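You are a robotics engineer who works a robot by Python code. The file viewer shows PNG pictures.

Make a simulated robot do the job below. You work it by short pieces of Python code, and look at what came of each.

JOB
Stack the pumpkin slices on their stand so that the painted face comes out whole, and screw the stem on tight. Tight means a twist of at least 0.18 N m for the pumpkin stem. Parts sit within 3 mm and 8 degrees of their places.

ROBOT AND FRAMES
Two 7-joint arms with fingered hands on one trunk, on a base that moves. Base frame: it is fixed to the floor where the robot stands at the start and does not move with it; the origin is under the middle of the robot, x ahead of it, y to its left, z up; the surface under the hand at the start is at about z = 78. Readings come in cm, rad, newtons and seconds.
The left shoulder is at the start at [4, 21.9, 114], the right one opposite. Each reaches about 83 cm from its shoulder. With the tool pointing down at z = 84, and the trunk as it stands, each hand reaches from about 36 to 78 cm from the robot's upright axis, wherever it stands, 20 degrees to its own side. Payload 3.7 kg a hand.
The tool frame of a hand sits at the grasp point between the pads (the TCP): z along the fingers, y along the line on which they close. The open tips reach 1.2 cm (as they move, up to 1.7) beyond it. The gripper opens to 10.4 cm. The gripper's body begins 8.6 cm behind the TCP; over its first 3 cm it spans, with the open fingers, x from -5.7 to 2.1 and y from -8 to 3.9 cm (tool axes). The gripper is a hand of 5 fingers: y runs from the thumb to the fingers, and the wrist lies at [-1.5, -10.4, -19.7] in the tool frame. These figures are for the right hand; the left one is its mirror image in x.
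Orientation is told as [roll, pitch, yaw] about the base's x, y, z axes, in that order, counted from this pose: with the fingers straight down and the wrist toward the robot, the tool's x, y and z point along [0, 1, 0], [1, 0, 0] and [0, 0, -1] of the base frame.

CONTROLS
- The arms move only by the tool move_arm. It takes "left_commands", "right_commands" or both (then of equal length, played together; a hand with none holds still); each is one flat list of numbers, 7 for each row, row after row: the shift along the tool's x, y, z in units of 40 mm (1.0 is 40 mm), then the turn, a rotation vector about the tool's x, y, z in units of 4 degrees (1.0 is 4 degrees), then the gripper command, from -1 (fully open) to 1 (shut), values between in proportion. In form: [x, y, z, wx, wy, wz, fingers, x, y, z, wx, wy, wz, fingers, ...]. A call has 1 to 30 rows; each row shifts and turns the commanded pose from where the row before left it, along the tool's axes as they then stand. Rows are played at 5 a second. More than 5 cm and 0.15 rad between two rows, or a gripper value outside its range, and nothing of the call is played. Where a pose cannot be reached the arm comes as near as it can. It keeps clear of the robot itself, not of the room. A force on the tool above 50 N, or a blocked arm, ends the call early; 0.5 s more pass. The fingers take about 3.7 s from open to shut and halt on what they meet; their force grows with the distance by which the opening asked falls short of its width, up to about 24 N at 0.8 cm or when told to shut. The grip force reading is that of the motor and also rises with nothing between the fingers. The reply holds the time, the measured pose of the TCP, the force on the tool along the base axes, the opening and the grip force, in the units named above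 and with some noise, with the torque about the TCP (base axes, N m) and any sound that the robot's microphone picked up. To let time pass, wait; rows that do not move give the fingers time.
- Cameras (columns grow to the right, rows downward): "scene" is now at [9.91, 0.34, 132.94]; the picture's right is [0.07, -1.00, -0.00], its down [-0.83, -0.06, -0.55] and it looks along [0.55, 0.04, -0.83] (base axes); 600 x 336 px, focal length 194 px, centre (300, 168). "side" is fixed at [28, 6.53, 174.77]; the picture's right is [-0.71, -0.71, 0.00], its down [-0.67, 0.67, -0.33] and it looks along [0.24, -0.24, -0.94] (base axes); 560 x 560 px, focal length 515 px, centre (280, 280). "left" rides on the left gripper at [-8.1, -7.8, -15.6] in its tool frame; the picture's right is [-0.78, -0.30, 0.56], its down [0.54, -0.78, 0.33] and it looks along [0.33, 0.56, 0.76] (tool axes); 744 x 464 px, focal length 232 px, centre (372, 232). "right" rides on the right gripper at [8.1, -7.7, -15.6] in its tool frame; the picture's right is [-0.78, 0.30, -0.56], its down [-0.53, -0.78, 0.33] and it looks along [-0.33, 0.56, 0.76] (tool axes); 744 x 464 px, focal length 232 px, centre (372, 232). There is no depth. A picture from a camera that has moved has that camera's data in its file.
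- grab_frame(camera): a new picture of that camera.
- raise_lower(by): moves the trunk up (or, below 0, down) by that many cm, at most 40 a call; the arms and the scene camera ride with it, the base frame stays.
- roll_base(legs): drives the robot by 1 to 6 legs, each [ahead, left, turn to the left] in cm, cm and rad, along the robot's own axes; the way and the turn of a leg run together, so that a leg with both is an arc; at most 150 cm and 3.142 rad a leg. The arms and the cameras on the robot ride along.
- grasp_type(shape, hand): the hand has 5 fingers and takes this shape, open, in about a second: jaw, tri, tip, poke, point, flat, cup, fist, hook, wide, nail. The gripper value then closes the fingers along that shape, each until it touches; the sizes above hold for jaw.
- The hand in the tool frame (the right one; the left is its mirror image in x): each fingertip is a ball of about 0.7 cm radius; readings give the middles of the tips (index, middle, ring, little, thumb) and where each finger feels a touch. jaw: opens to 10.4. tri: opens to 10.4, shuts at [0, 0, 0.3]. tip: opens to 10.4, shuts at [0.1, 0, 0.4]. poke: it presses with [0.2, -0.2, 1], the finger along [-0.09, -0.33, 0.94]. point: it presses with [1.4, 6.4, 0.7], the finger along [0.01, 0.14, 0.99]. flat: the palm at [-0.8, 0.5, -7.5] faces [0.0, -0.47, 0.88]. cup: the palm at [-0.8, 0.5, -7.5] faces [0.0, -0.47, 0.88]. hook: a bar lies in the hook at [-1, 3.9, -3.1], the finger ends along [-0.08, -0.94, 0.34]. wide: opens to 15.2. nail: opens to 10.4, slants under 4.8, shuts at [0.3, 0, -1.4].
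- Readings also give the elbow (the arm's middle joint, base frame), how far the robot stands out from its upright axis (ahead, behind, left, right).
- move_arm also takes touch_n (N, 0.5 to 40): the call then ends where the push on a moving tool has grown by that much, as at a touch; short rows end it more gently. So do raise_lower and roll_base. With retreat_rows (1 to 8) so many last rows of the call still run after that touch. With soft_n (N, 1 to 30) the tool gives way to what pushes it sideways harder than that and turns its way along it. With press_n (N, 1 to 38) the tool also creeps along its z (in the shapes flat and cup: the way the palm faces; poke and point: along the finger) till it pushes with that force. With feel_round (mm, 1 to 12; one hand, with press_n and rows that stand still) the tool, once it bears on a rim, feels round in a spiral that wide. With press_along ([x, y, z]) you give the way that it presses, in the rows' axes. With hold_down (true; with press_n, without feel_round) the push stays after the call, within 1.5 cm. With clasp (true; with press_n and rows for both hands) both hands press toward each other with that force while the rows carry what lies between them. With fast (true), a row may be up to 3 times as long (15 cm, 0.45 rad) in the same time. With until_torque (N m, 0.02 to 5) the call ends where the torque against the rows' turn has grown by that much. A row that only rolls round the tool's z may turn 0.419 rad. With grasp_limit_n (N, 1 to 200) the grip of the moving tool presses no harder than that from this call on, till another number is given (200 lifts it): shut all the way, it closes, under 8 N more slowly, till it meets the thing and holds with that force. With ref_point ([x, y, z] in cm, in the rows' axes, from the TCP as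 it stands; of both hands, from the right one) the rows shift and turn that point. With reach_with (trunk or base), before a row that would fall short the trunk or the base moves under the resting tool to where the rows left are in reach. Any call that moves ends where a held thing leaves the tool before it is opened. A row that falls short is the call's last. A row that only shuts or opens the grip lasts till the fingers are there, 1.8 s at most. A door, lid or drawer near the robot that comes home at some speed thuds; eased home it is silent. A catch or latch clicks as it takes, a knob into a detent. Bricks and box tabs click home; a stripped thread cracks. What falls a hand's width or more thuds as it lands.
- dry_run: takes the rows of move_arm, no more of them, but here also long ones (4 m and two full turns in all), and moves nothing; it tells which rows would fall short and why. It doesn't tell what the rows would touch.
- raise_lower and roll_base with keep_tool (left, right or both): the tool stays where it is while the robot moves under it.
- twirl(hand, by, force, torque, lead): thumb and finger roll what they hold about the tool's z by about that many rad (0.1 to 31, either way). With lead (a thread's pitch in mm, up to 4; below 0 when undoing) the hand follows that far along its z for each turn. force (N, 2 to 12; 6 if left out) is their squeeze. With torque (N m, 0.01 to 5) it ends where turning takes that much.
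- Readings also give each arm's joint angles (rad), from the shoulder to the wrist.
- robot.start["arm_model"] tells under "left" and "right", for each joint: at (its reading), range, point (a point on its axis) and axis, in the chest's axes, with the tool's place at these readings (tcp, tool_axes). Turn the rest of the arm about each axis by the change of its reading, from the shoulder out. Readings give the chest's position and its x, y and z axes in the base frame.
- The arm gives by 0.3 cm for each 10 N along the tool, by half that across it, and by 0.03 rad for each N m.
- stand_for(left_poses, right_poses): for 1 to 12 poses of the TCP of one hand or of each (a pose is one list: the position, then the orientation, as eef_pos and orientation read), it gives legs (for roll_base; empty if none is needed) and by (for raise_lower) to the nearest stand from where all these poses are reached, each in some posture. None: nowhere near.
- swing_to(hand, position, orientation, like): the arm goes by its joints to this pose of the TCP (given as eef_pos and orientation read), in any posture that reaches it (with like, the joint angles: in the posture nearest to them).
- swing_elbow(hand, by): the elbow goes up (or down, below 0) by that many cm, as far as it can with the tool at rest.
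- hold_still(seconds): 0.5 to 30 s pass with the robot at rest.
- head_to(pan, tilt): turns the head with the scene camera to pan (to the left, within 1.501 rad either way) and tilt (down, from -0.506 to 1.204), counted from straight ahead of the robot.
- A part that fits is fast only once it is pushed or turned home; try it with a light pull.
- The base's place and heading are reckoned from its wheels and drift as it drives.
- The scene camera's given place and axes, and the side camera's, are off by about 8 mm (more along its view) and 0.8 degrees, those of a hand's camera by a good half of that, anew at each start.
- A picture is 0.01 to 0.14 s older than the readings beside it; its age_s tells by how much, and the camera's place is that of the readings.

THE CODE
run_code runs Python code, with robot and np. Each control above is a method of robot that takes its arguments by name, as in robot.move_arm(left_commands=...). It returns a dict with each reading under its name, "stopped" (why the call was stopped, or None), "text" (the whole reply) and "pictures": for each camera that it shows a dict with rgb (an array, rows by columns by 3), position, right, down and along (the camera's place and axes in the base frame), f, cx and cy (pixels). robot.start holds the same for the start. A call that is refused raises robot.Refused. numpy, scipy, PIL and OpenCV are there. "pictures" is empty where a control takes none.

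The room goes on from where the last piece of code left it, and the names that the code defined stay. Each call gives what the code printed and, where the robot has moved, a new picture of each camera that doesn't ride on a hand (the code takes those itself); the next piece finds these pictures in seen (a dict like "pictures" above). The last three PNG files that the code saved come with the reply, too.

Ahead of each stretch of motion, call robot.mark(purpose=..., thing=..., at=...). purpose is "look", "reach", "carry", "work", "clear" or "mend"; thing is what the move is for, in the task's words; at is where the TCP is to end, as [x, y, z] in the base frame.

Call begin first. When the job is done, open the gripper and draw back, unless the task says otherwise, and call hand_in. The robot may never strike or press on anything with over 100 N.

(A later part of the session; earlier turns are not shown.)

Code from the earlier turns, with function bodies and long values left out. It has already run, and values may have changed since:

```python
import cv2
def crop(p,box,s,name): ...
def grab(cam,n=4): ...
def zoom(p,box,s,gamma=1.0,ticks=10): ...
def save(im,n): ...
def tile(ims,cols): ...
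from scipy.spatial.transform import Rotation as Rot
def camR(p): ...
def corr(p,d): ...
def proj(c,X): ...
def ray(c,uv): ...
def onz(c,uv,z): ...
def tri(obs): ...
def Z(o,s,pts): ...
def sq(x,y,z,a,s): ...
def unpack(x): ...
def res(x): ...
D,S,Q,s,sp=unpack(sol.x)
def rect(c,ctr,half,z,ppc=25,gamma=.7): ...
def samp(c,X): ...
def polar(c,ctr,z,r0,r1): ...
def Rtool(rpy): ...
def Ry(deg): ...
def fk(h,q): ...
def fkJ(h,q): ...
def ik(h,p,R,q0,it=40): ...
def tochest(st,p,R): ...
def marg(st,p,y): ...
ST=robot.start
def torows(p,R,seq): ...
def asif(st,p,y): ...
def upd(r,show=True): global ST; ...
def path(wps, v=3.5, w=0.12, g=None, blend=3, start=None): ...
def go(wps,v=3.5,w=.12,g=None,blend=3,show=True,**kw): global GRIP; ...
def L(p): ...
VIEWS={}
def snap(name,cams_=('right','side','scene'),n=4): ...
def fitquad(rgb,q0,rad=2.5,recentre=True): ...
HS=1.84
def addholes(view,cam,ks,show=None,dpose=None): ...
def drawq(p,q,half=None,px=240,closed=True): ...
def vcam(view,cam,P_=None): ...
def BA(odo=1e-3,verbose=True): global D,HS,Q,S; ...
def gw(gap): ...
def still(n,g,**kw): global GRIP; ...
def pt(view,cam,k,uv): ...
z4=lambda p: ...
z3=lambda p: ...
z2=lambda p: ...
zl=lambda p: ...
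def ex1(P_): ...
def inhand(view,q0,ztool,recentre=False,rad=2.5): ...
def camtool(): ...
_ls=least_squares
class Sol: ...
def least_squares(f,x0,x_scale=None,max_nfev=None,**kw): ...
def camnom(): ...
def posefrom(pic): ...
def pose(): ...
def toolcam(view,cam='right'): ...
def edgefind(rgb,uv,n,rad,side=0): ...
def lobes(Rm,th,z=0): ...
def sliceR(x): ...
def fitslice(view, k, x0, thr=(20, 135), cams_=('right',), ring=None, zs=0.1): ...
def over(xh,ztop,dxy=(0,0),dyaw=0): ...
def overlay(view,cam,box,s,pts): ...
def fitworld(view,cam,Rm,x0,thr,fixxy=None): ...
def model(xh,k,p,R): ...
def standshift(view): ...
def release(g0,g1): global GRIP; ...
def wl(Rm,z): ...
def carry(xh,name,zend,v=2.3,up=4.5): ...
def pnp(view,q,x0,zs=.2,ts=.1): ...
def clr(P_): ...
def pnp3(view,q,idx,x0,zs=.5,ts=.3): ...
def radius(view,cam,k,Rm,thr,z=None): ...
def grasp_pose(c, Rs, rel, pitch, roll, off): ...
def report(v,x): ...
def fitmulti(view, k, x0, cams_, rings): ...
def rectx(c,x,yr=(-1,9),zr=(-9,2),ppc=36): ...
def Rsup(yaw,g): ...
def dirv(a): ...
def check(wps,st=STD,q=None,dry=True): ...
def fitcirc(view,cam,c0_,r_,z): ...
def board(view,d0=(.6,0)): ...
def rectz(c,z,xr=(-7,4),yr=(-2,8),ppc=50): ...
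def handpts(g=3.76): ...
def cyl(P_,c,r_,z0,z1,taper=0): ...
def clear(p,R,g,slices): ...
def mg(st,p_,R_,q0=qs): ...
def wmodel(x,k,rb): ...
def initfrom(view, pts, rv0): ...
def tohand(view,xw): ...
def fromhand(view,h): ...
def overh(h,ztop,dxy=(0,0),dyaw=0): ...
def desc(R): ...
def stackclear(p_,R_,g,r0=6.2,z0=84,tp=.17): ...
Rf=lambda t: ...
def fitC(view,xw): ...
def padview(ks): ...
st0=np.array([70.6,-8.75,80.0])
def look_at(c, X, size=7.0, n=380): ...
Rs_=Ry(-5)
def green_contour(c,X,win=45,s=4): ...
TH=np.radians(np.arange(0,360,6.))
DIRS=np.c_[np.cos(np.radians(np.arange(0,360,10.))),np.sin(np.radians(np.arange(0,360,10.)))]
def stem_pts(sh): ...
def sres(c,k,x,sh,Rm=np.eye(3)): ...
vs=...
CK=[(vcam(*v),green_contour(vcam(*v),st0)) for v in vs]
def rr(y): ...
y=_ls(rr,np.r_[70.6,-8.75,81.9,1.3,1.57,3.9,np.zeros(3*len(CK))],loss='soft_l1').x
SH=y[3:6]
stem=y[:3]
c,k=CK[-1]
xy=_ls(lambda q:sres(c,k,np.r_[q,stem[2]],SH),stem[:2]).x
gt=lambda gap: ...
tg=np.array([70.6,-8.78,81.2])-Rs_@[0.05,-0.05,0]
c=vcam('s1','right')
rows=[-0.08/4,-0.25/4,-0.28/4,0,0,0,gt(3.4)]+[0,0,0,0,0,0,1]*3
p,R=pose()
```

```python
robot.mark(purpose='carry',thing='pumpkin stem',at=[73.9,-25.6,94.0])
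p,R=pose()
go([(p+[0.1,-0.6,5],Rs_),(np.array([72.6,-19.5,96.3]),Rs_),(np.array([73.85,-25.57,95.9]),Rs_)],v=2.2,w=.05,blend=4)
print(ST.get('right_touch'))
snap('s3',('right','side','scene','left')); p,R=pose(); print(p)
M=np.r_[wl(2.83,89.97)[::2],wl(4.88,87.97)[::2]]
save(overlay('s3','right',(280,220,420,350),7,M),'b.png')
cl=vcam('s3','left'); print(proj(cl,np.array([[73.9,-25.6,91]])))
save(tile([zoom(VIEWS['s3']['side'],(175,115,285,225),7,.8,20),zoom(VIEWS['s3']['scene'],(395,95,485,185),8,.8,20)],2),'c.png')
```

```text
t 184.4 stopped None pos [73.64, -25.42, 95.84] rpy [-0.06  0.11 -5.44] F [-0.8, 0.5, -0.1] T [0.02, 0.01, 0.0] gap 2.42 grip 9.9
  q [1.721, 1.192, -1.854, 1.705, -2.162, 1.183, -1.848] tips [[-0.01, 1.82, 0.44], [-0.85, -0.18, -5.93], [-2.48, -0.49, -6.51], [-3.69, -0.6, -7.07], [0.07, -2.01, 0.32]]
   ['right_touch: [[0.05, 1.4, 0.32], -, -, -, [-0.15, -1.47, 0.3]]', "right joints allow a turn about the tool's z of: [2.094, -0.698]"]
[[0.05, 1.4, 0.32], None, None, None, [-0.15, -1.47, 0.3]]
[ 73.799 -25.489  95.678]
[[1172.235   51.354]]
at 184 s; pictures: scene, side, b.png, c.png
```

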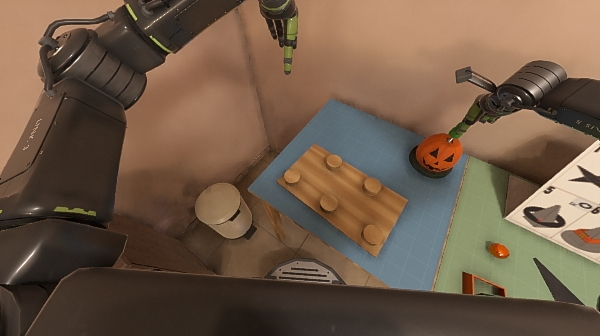

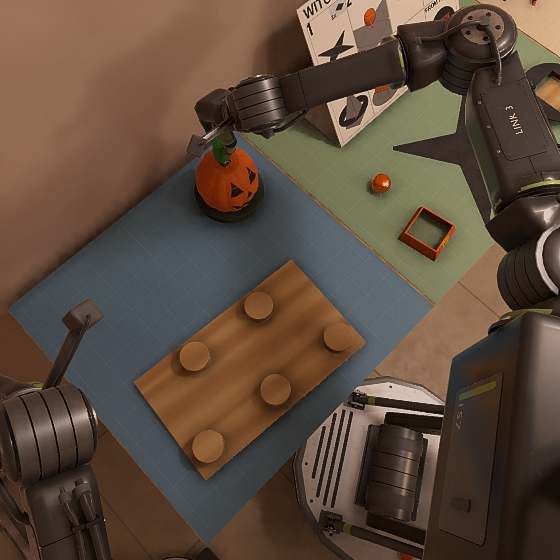

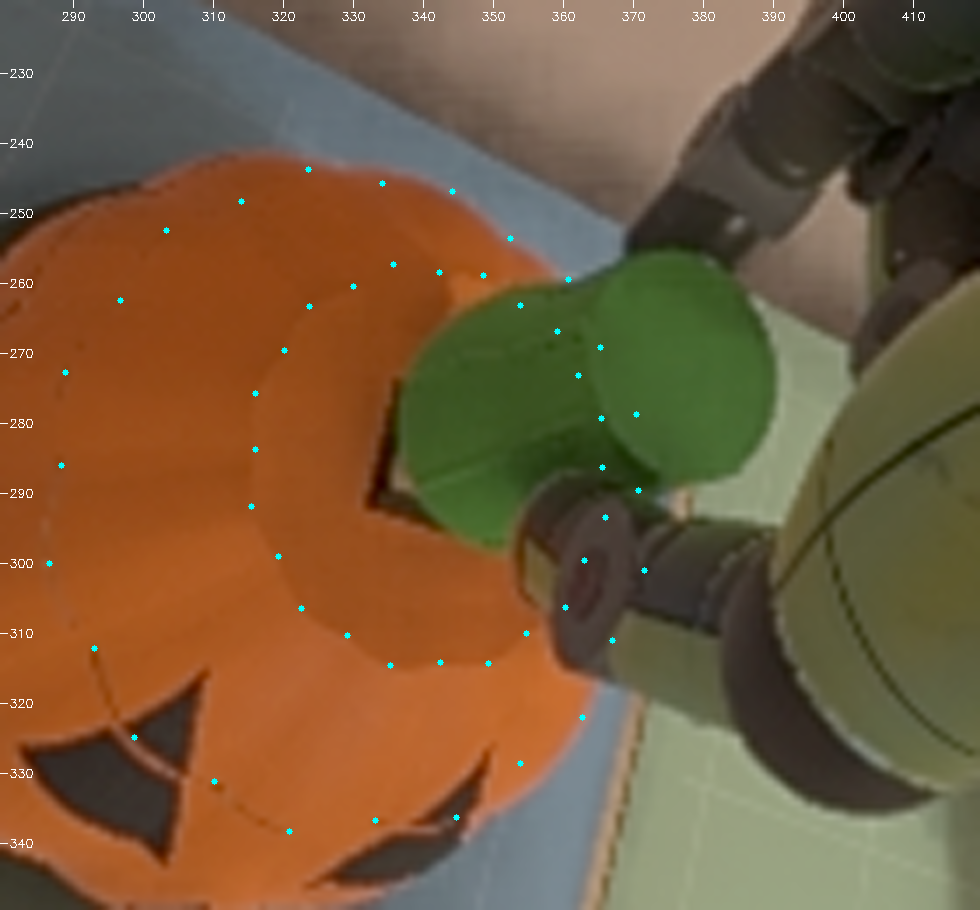

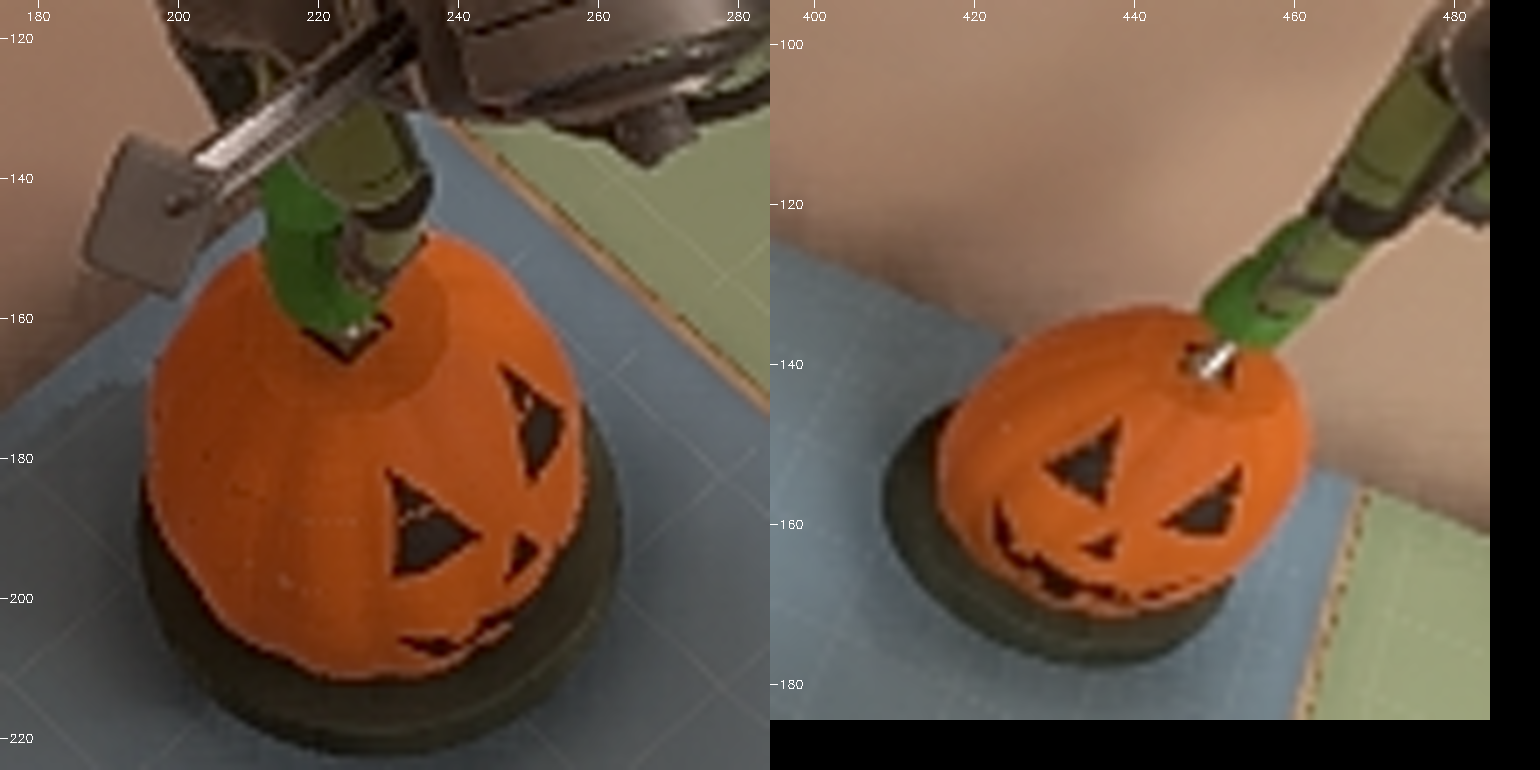

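```python
def fitstem(view,x0,zsig=0.05,tsig=5.,cam='right',sh=(1.28,1.6,3.9),topr=(0,360),botr=(40,165)):
    c=vcam(view,cam); x=np.array(x0,float); rt,rb,H=sh
    t1=np.radians(np.arange(*topr,4.)); t2=np.radians(np.arange(*botr,3.))
    ring=lambda r,t,z:np.c_[r*np.cos(t),r*np.sin(t),np.full(len(t),z)]
    A_=np.r_[ring(rt,t1,0),ring(rb,t2,-H)]; B_=np.r_[ring(rt,t1+1e-3,0),ring(rb,t2+1e-3,-H)]
    W=lambda x,M:Rot.from_rotvec([x[3],x[4],0]).apply(M)+x[:3]; f=lambda x,M:proj(c,W(x,M))
    for rad in (4,3,2,1.5,1.5):
        uv=f(x,A_); t=f(x,B_)-uv; t/=np.linalg.norm(t,axis=1)[:,None]; n=np.c_[t[:,1],-t[:,0]]
        o,g=edgefind(c['rgb'],uv,n,rad); tg=uv+o[:,None]*n; w=np.clip(g/8,0,1)
        x=_ls(lambda y:np.r_[w*((f(y,A_)-tg)*n).sum(1)/.4,[(y[2]-x0[2])/zsig]*6,np.degrees(y[3:])/tsig],x,loss='soft_l1').x
    print(view,'stem top',x[:3],'tilt',np.degrees(x[3:]),'bottom',W(x,np.array([[0,0,-H]]))[0]); return x,W(x,A_[::3])
x1,_=fitstem('s1',[70.6,-8.78,81.93,0,0],botr=(70,165))
x2,_=fitstem('s2',[70.65,-8.85,81.93,0,0],botr=(70,165))
p2,R2=posefrom(VIEWS['s2']['right']); p3,R3=posefrom(VIEWS['s3']['right'])
hs=(x2[:3]-p2)@R2; print('in hand',hs)
x3,M=fitstem('s3',np.r_[p3+R3@hs,0,0],botr=(70,190)); print('in hand',(x3[:3]-p3)@R3)
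def fitpump(view,cam='right',z=None):
    c=vcam(view,cam); x=np.r_[S['P'][:2],89.97,S['P'][3]]; x0=x.copy()
    t1=np.radians(np.arange(40,215,2.)); t2=np.radians(np.arange(-20,25,2.)); t3=np.radians(np.arange(90,175,2.))
    A_=np.r_[lobes(2.83,t1),lobes(4.88,t2,-2),lobes(4.88,t3,-2)];B_=np.r_[lobes(2.83,t1+1e-3),lobes(4.88,t2+1e-3,-2),lobes(4.88,t3+1e-3,-2)]
    W=lambda x,M:M@Rot.from_euler('z',x[3]).as_matrix().T+x[:3]; f=lambda x,M:proj(c,W(x,M))
    for rad in (3,2,2,1.5):
        uv=f(x,A_); t=f(x,B_)-uv; t/=np.linalg.norm(t,axis=1)[:,None]; n=np.c_[t[:,1],-t[:,0]]
        o,g=edgefind(c['rgb'],uv,n,rad); tg=uv+o[:,None]*n; w=np.clip(g/5,0,1)
        x=_ls(lambda y:np.r_[w*((f(y,A_)-tg)*n).sum(1)/.5,[(y[2]-x0[2])/(z or .03)]*6],x,loss='soft_l1').x
    print(view,cam,'pumpkin',x[:3],np.degrees(x[3]).round(1)); return x,W(x,np.r_[A_[::5],sq(0,0,0,0,HS)])
xp,Mp=fitpump('s3'); fitpump('s3',z=3); fitpump('c11')
c=vcam('s3','right'); cor=onz(c,np.array([331.5,292.0]),89.97)[0]; print('by hole corner',cor-Rot.from_euler('z',S['P'][3]).apply([-HS/2,HS/2,0]))
save(overlay('s3','right',(280,220,420,350),7,np.r_[M,Mp]),'b.png')
Ms=Rot.from_rotvec([x3[3],x3[4],0]).apply(stem_pts((1.28,1.6,3.9))[::5])+x3[:3]
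Mx=np.r_[Ms,[[*xp[:2],89.97],[*xp[:2],91.27]]]
save(tile([overlay('s3','side',(195,125,255,185),12,Mx),overlay('s3','scene',(435,110,475,150),18,Mx)],2),'c.png')
```

```text
s1 stem top [70.497 -8.738 82.005] tilt [ 0.455 -0.277] bottom [70.515 -8.707 78.105]
s2 stem top [70.703 -8.801 82.114] tilt [-0.342  0.858] bottom [70.645 -8.824 78.215]
in hand [ 0.108  0.035 -0.807]
s3 stem top [ 73.817 -25.331  96.568] tilt [0.677 0.446] bottom [ 73.787 -25.285  92.668]
in hand [ 0.159  0.002 -0.89 ]
s3 right pumpkin [ 73.925 -25.675  89.961] 4.5
s3 right pumpkin [ 73.964 -25.73   89.774] 4.4
c11 right pumpkin [ 73.812 -25.503  89.96 ] 4.0
by hole corner [ 73.882 -25.572  89.97 ]
at 184 s; pictures: b.png, c.png
```

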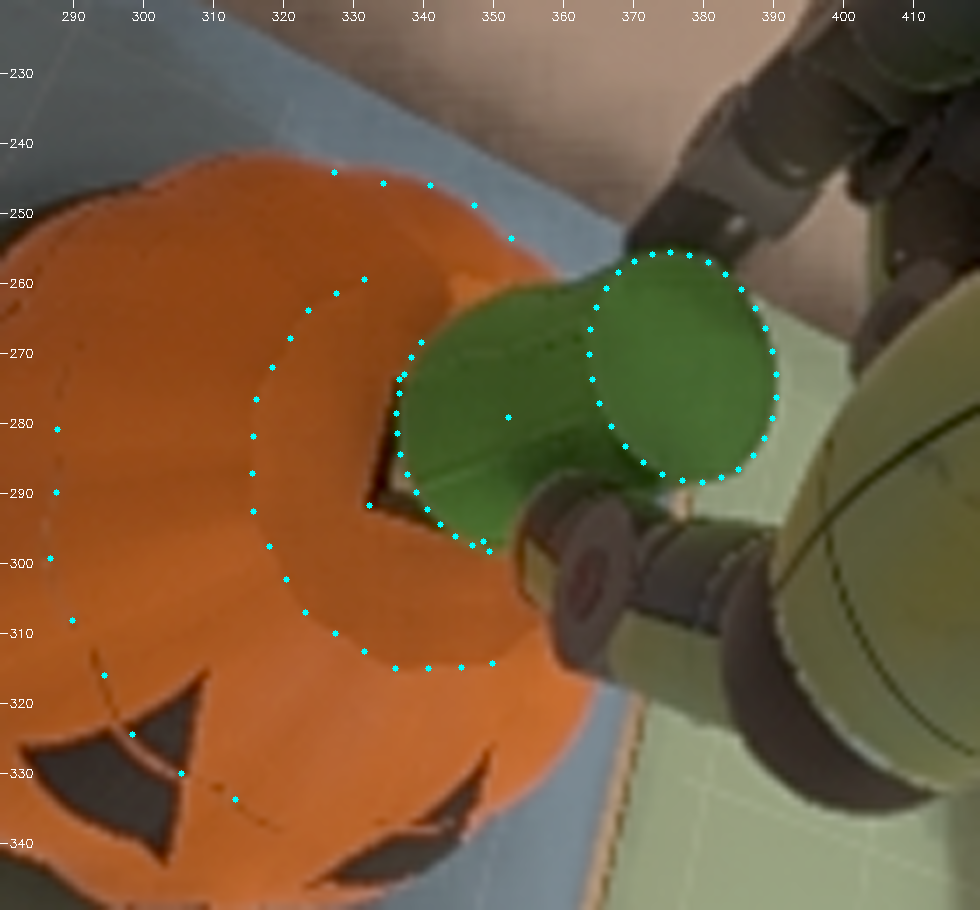

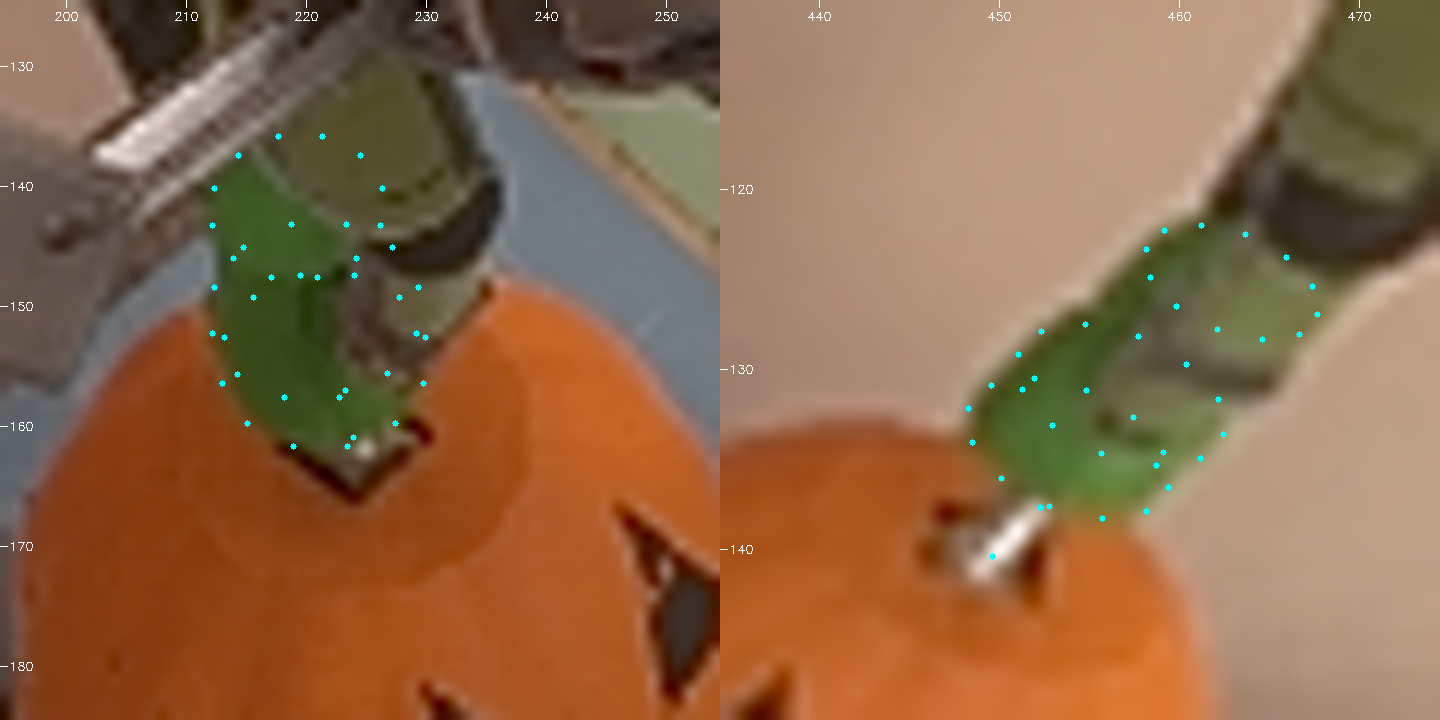

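```python
p,R=pose(); d=np.array([0.05,-0.24,0])
go([(p+d+[0,0,-0.7],R),(p+d+[0,0,-2.3],R)],v=0.25,w=.05,blend=1,touch_n=2.5)
print(ST.get('right_touch'))
snap('s4'); p,R=pose(); print(p)
p4,R4=posefrom(VIEWS['s4']['right'])
x4,M=fitstem('s4',np.r_[p4+R4@[0.05,0.08,-0.68],0,0],zsig=0.005,botr=(70,190),sh=(1.3,1.62,3.9)); print('in hand',(x4[:3]-p4)@R4)
xp,Mp=fitpump('s4')
save(overlay('s4','right',(280,220,420,350),7,np.r_[M,Mp]),'b.png')
save(tile([zoom(VIEWS['s4']['side'],(195,125,255,185),12,.8),zoom(VIEWS['s4']['scene'],(435,115,475,155),18,.8)],2),'c.png')
```

```text
t 187.1 stopped stopped in row 10 (right hand): the force on the tool changed by as much as was asked; the commanded pose now lies on the row's line, as far along as the tool got pos [73.63, -25.67, 93.7] rpy [ 0.23 -0.29 -5.39] F [0.2, 1.0, -1.0] T [0.03, 0.02, 0.01] gap 2.29 grip 9.9
  q [1.676, 1.197, -1.864, 1.702, -2.201, 1.136, -1.815] tips [[-0.01, 1.82, 0.44], [-0.85, -0.18, -5.93], [-2.55, -0.4, -6.52], [-3.72, -0.51, -7.1], [0.15, -2.03, 0.35]]
   ['right_touch: [[0.1, 1.46, 0.39], -, -, -, [0.05, -1.44, 0.48]]', "right joints allow a turn about the tool's z of: [2.094, -0.698]", "stopped in row 10 (right hand): the force on the tool changed by as much as was asked; the commanded pose now lies on the row's line, as far along as the tool got"]
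[[0.1, 1.46, 0.39], None, None, None, [0.05, -1.44, 0.48]]
[ 73.893 -25.547  93.75 ]
s4 stem top [ 73.987 -25.434  94.43 ] tilt [0.38  0.183] bottom [ 73.975 -25.408  90.531]
in hand [ 0.124  0.087 -0.68 ]
s4 right pumpkin [ 73.989 -25.503  89.966] 4.3
at 187 s; pictures: scene, side, b.png, c.png
```

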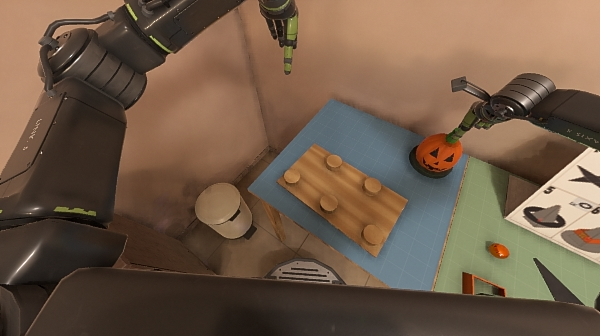

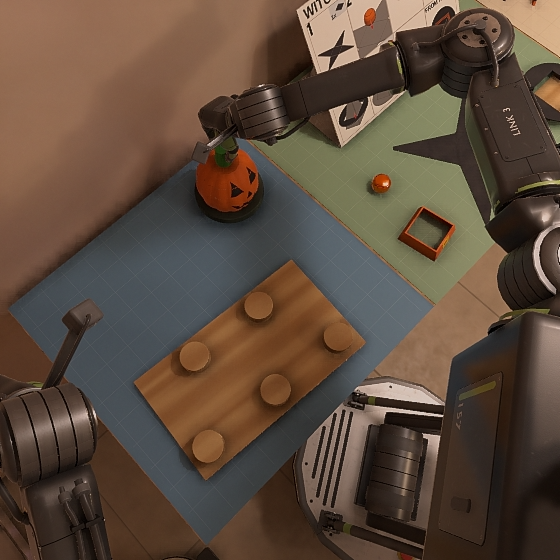

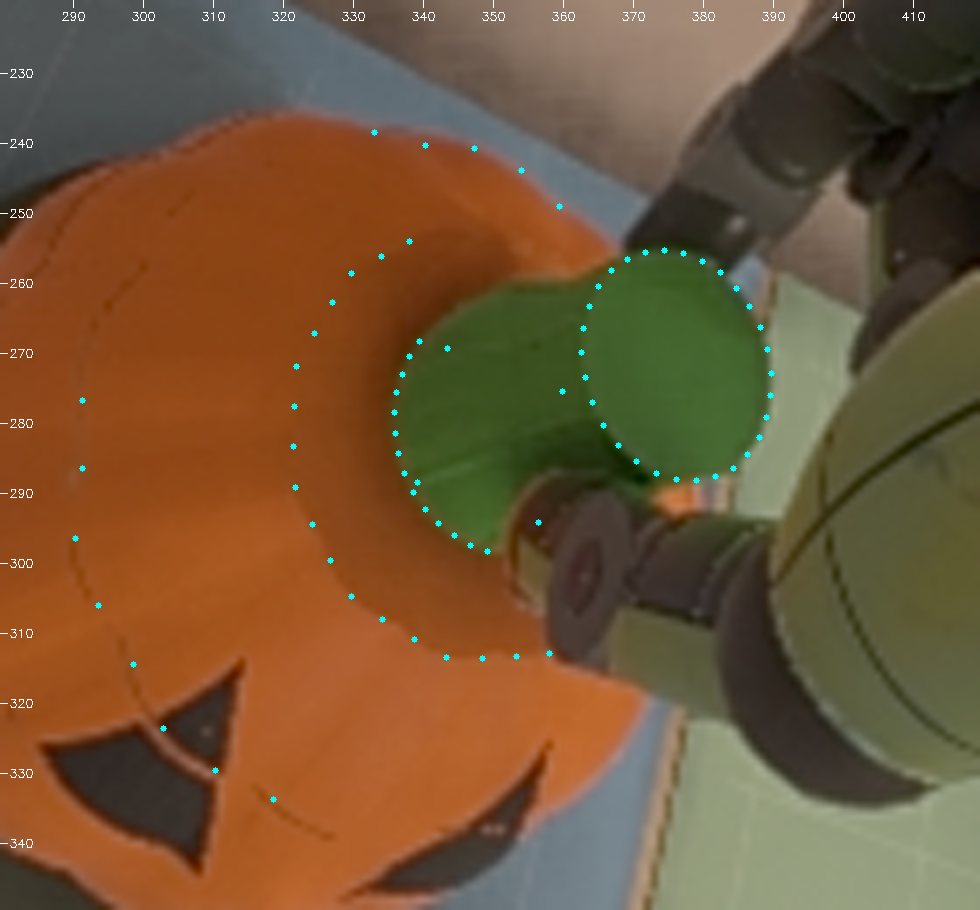

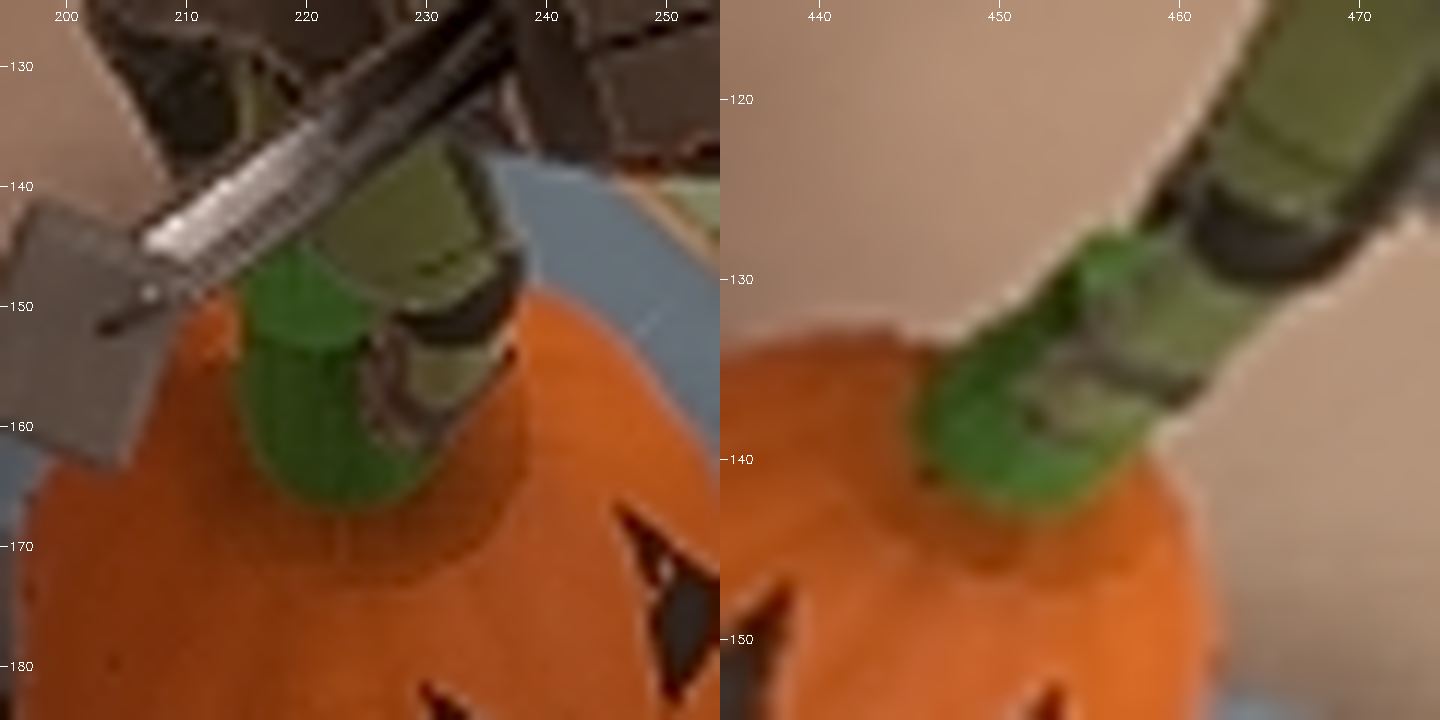

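```python
robot.mark(purpose='work',thing='pumpkin stem',at=[73.9,-25.6,93.2])
r=robot.twirl(hand='right',by=6.3,force=7,torque=0.08,lead=2.5); upd(r); print(r['text'][-900:])
def stemview(n):
    global xs_
    snap(n); p,R=posefrom(VIEWS[n]['right']); print('tcp',p)
    xp,Mp=fitpump(n)
    xs_,M=fitstem(n,np.r_[xp[:2],xs_[2],0,0],zsig=0.005,botr=(70,190),sh=(1.3,1.62,3.9))
    c=vcam(n,'right'); d=xs_[:3]-c['pos']; t=((xp[:2]-c['pos'][:2])@d[:2])/(d[:2]@d[:2]); X=c['pos']+t*d; print('stem top on axis',X,'gap',X[2]-3.9-xp[2]); xs_[2]=X[2]
    save(overlay(n,'right',(280,220,420,350),7,np.r_[M[::2],Mp]),'b.png')
    save(tile([zoom(VIEWS[n]['side'],(185,125,275,225),7,.8),zoom(VIEWS[n]['scene'],(405,115,475,185),10,.8)],2),'c.png')
xs_=x4.copy(); stemview('s5')
```

```text
t 205.7 stopped None pos [73.63, -25.72, 93.49] rpy [ 0.23 -0.29 -5.39] F [0.2, 0.1, 0.1] T [-0.03, 0.0, -0.01] gap 3.11 grip 0.1
  q [1.67, 1.199, -1.864, 1.702, -2.206, 1.133, -1.812] tips [[0.38, 2.19, 0.46], [-0.83, -0.27, -5.05], [-2.4, -0.63, -5.88], [-3.64, -0.75, -6.55], [-0.38, -2.35, 0.34]]
   ['fingers rolled: 6.266', 'strokes: 9']
 -1.91], [-0.01, -5.82, 0.24]]
left_joint angles: [1.649, 0.384, -1.243, 1.477, 1.042, -1.604, 0.997]
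left_elbow: [19.19, 30.27, 121.3]
right_eef_pos: [73.63, -25.72, 93.49]
right_orientation: [0.004, -0.005, -0.094]
right_contact_force: [0.2, 0.1, 0.1]
right_torque: [-0.03, 0.0, -0.01]
right_finger_gap: 3.11
right_grasp_force: 0.1
right_shape: tip
right_fingertips: [[0.38, 2.19, 0.46], [-0.83, -0.27, -5.05], [-2.4, -0.63, -5.88], [-3.64, -0.75, -6.55], [-0.38, -2.35, 0.34]]
right_joint angles: [1.67, 1.199, -1.864, 1.702, -2.206, 1.133, -1.812]
right_elbow: [45.87, -49.95, 119.05]
trunk travel left (down, up): [-42.2, 4.9]
robot x, y, heading: [6.1, -14.32, 0.523]
stands out: [66.3, 32.7, 39.3, 57.7]
chest position: [6.12, -14.61, 118.5]
chest axes: [[0.8649, 0.502, -0.0027], [-0.502, 0.8649, 0.0015], [0.0031, 0.0001, 1.0]]
head pan, tilt: [0.068, 0.983]
fingers rolled: 6.266
strokes: 9
tcp [ 73.813 -25.87   93.573]
s5 right pumpkin [ 73.971 -25.765  89.967] 4.6
s5 stem top [ 73.904 -25.613  94.43 ] tilt [-0.154 -0.11 ] bottom [ 73.911 -25.624  90.53 ]
stem top on axis [ 74.005 -25.738  94.222] gap 0.35445032630855167
at 206 s; pictures: scene, side, b.png, c.png
```

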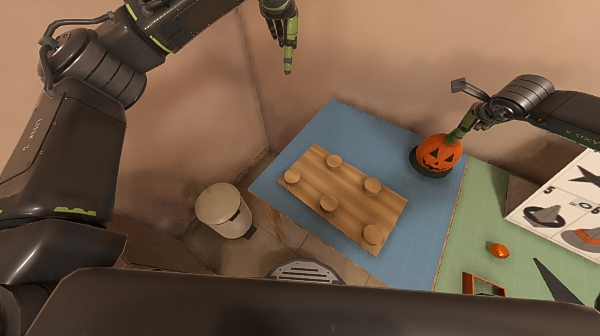

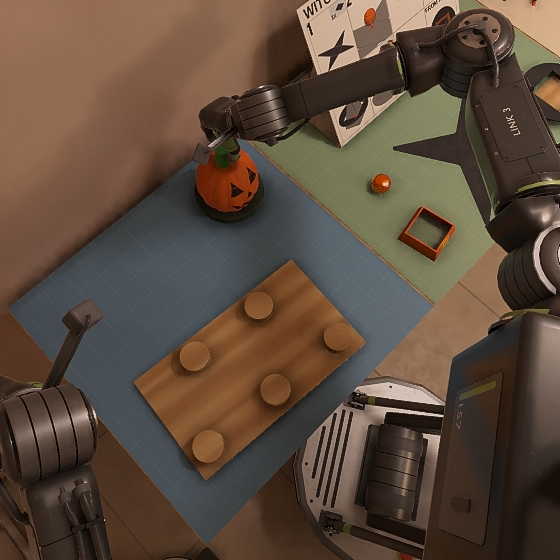

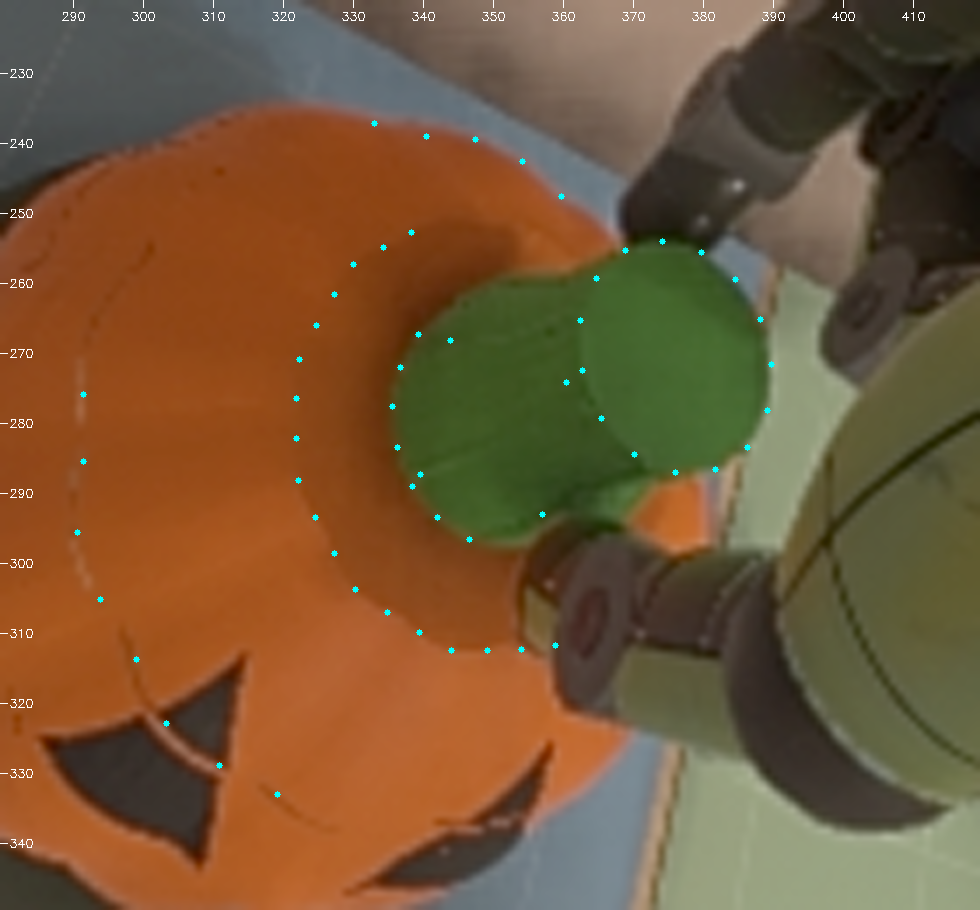

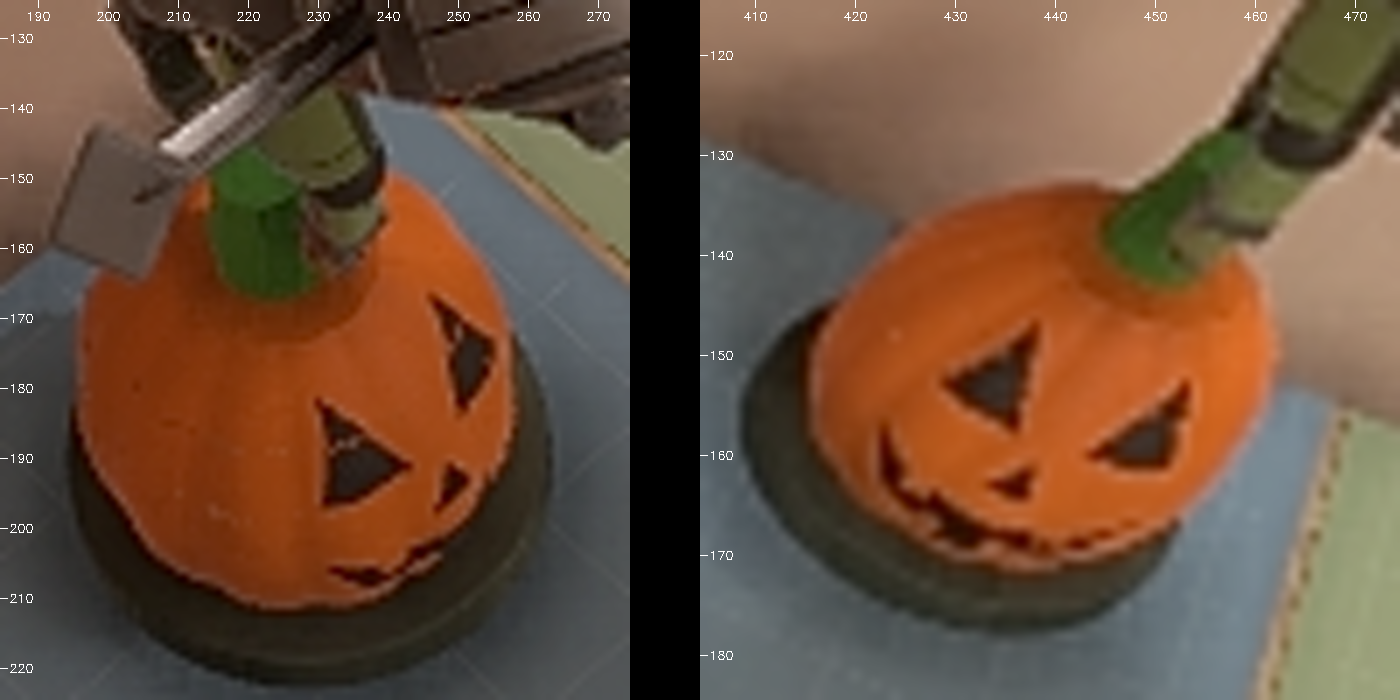

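```python
r=robot.twirl(hand='right',by=20,force=7,torque=0.08,lead=1.3); upd(r); print(r['text'][r['text'].find('head pan'):])
stemview('s6')
```

```text
t 245.6 stopped the twist at the wrist rose to the torque asked for pos [73.69, -25.65, 93.23] rpy [ 0.29 -0.29 -5.21] F [0.6, 1.0, 0.0] T [0.02, 0.01, 0.0] gap 3.5 grip 0.0
  q [1.665, 1.197, -1.866, 1.7, -2.21, 1.127, -1.808] tips [[0.07, 2.44, 0.4], [-0.83, -0.27, -5.05], [-2.5, -0.6, -5.82], [-3.67, -0.7, -6.42], [0.13, -2.42, 0.29]]
   ['left_mean force: [-0.1, 0.21, 0.06]', 'right_mean force: [-0.26, -0.02, 0.09]', 'fingers rolled: 14.521', 'strokes: 19']
head pan, tilt: [0.068, 0.983]
fingers rolled: 14.521
strokes: 19
stopped: the twist at the wrist rose to the torque asked for
tcp [ 73.775 -25.627  93.319]
s6 right pumpkin [ 73.909 -25.563  89.962] 4.0
s6 stem top [ 73.785 -25.352  94.221] tilt [-0.532 -0.444] bottom [ 73.816 -25.388  90.322]
stem top on axis [ 73.938 -25.539  93.906] gap 0.043998330848751266
at 246 s; pictures: scene, side, b.png, c.png
```

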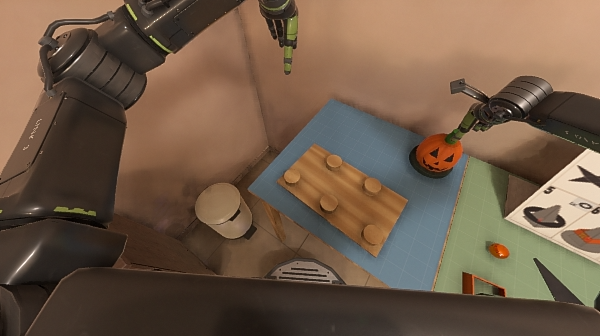

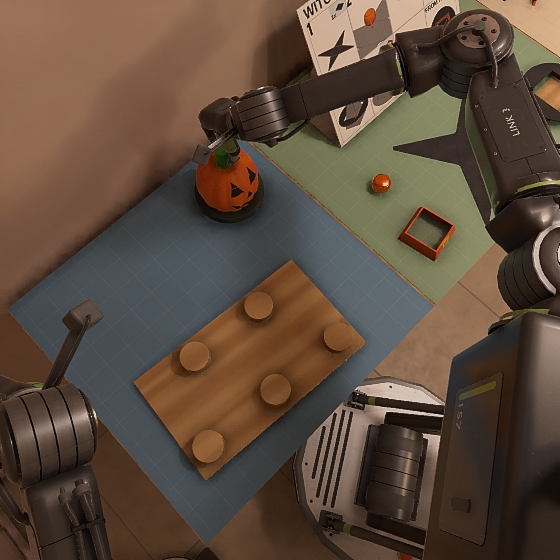

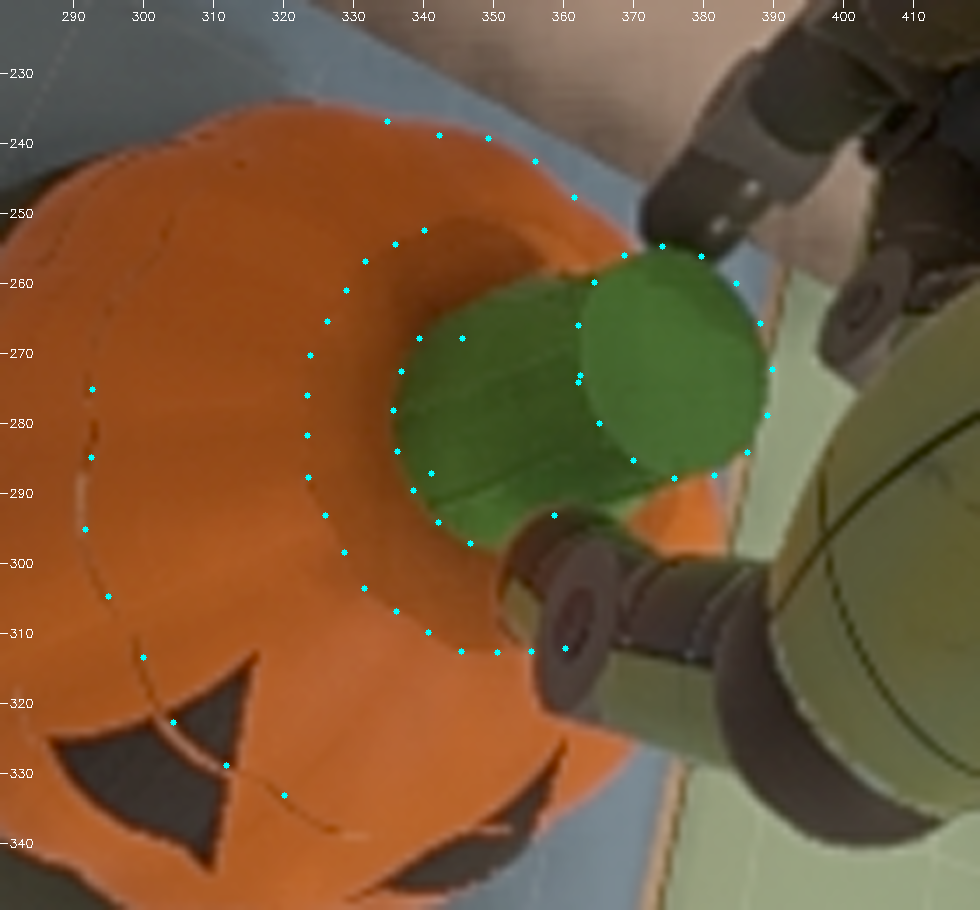

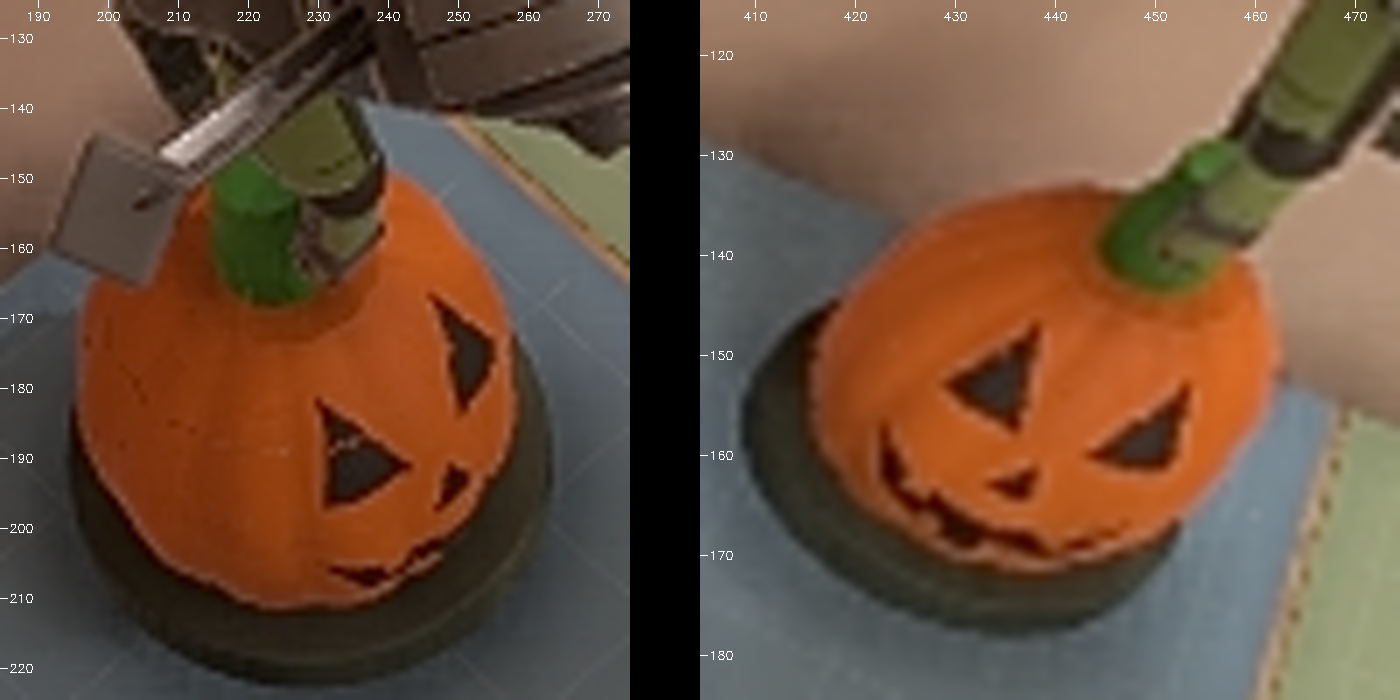

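```python
still(4,1,grasp_limit_n=200)
p0_,R0_=pose()
r=robot.move_arm(right_commands=[0,0,0,0,0,0.375,1]*12,until_torque=0.25,ref_point=[0.08,0.1,0]); upd(r)
p,R=pose(); print('turned',np.degrees(Rot.from_matrix(R@R0_.T).as_rotvec()))
stemview('s7')
```

```text
t 247.3 stopped None pos [73.68, -25.65, 93.18] rpy [ 0.29 -0.23 -5.5 ] F [-0.5, 0.2, 0.6] T [0.0, 0.03, -0.03] gap 2.24 grip 24.4
  q [1.663, 1.197, -1.866, 1.7, -2.21, 1.126, -1.806] tips [[0.02, 1.81, 0.31], [-0.91, -0.38, -5.66], [-2.57, -0.69, -6.43], [-3.6, -0.7, -6.9], [-0.02, -1.94, 0.27]]
   ['left_mean force: [0.01, 0.08, -0.2]', 'right_mean force: [-0.43, -0.33, -0.03]', 'right_touch: [[0.01, 1.36, 0.41], -, -, -, [-0.06, -1.4, 0.22]]', "right joints allow a turn about the tool's z of: [2.094, -0.698]"]
t 250.6 stopped None pos [73.79, -25.88, 93.28] rpy [  0.    -0.17 -22.98] F [-2.3, -0.9, -0.1] T [-0.04, 0.0, 0.18] gap 2.27 grip 24.5
  q [1.648, 1.108, -1.847, 1.662, -2.224, 1.344, -1.517] tips [[0.43, 1.74, 0.35], [-0.9, -0.16, -5.91], [-2.48, -0.41, -6.7], [-3.67, -0.5, -7.0], [-0.02, -1.94, 0.27]]
   ['right_touch: [[0.39, 1.31, 0.36], -, -, -, [-0.01, -1.4, 0.28]]', "right joints allow a turn about the tool's z of: [1.745, -1.047]"]
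turned [ -0.161   0.177 -17.636]
tcp [ 73.634 -25.9    93.307]
s7 right pumpkin [ 73.797 -25.74   89.973] 3.9
s7 stem top [ 73.836 -25.691  93.906] tilt [-0.212  0.379] bottom [ 73.811 -25.705  90.006]
stem top on axis [ 73.848 -25.72   93.865] gap -0.007798380692733531
at 251 s; pictures: scene, side, b.png, c.png
```

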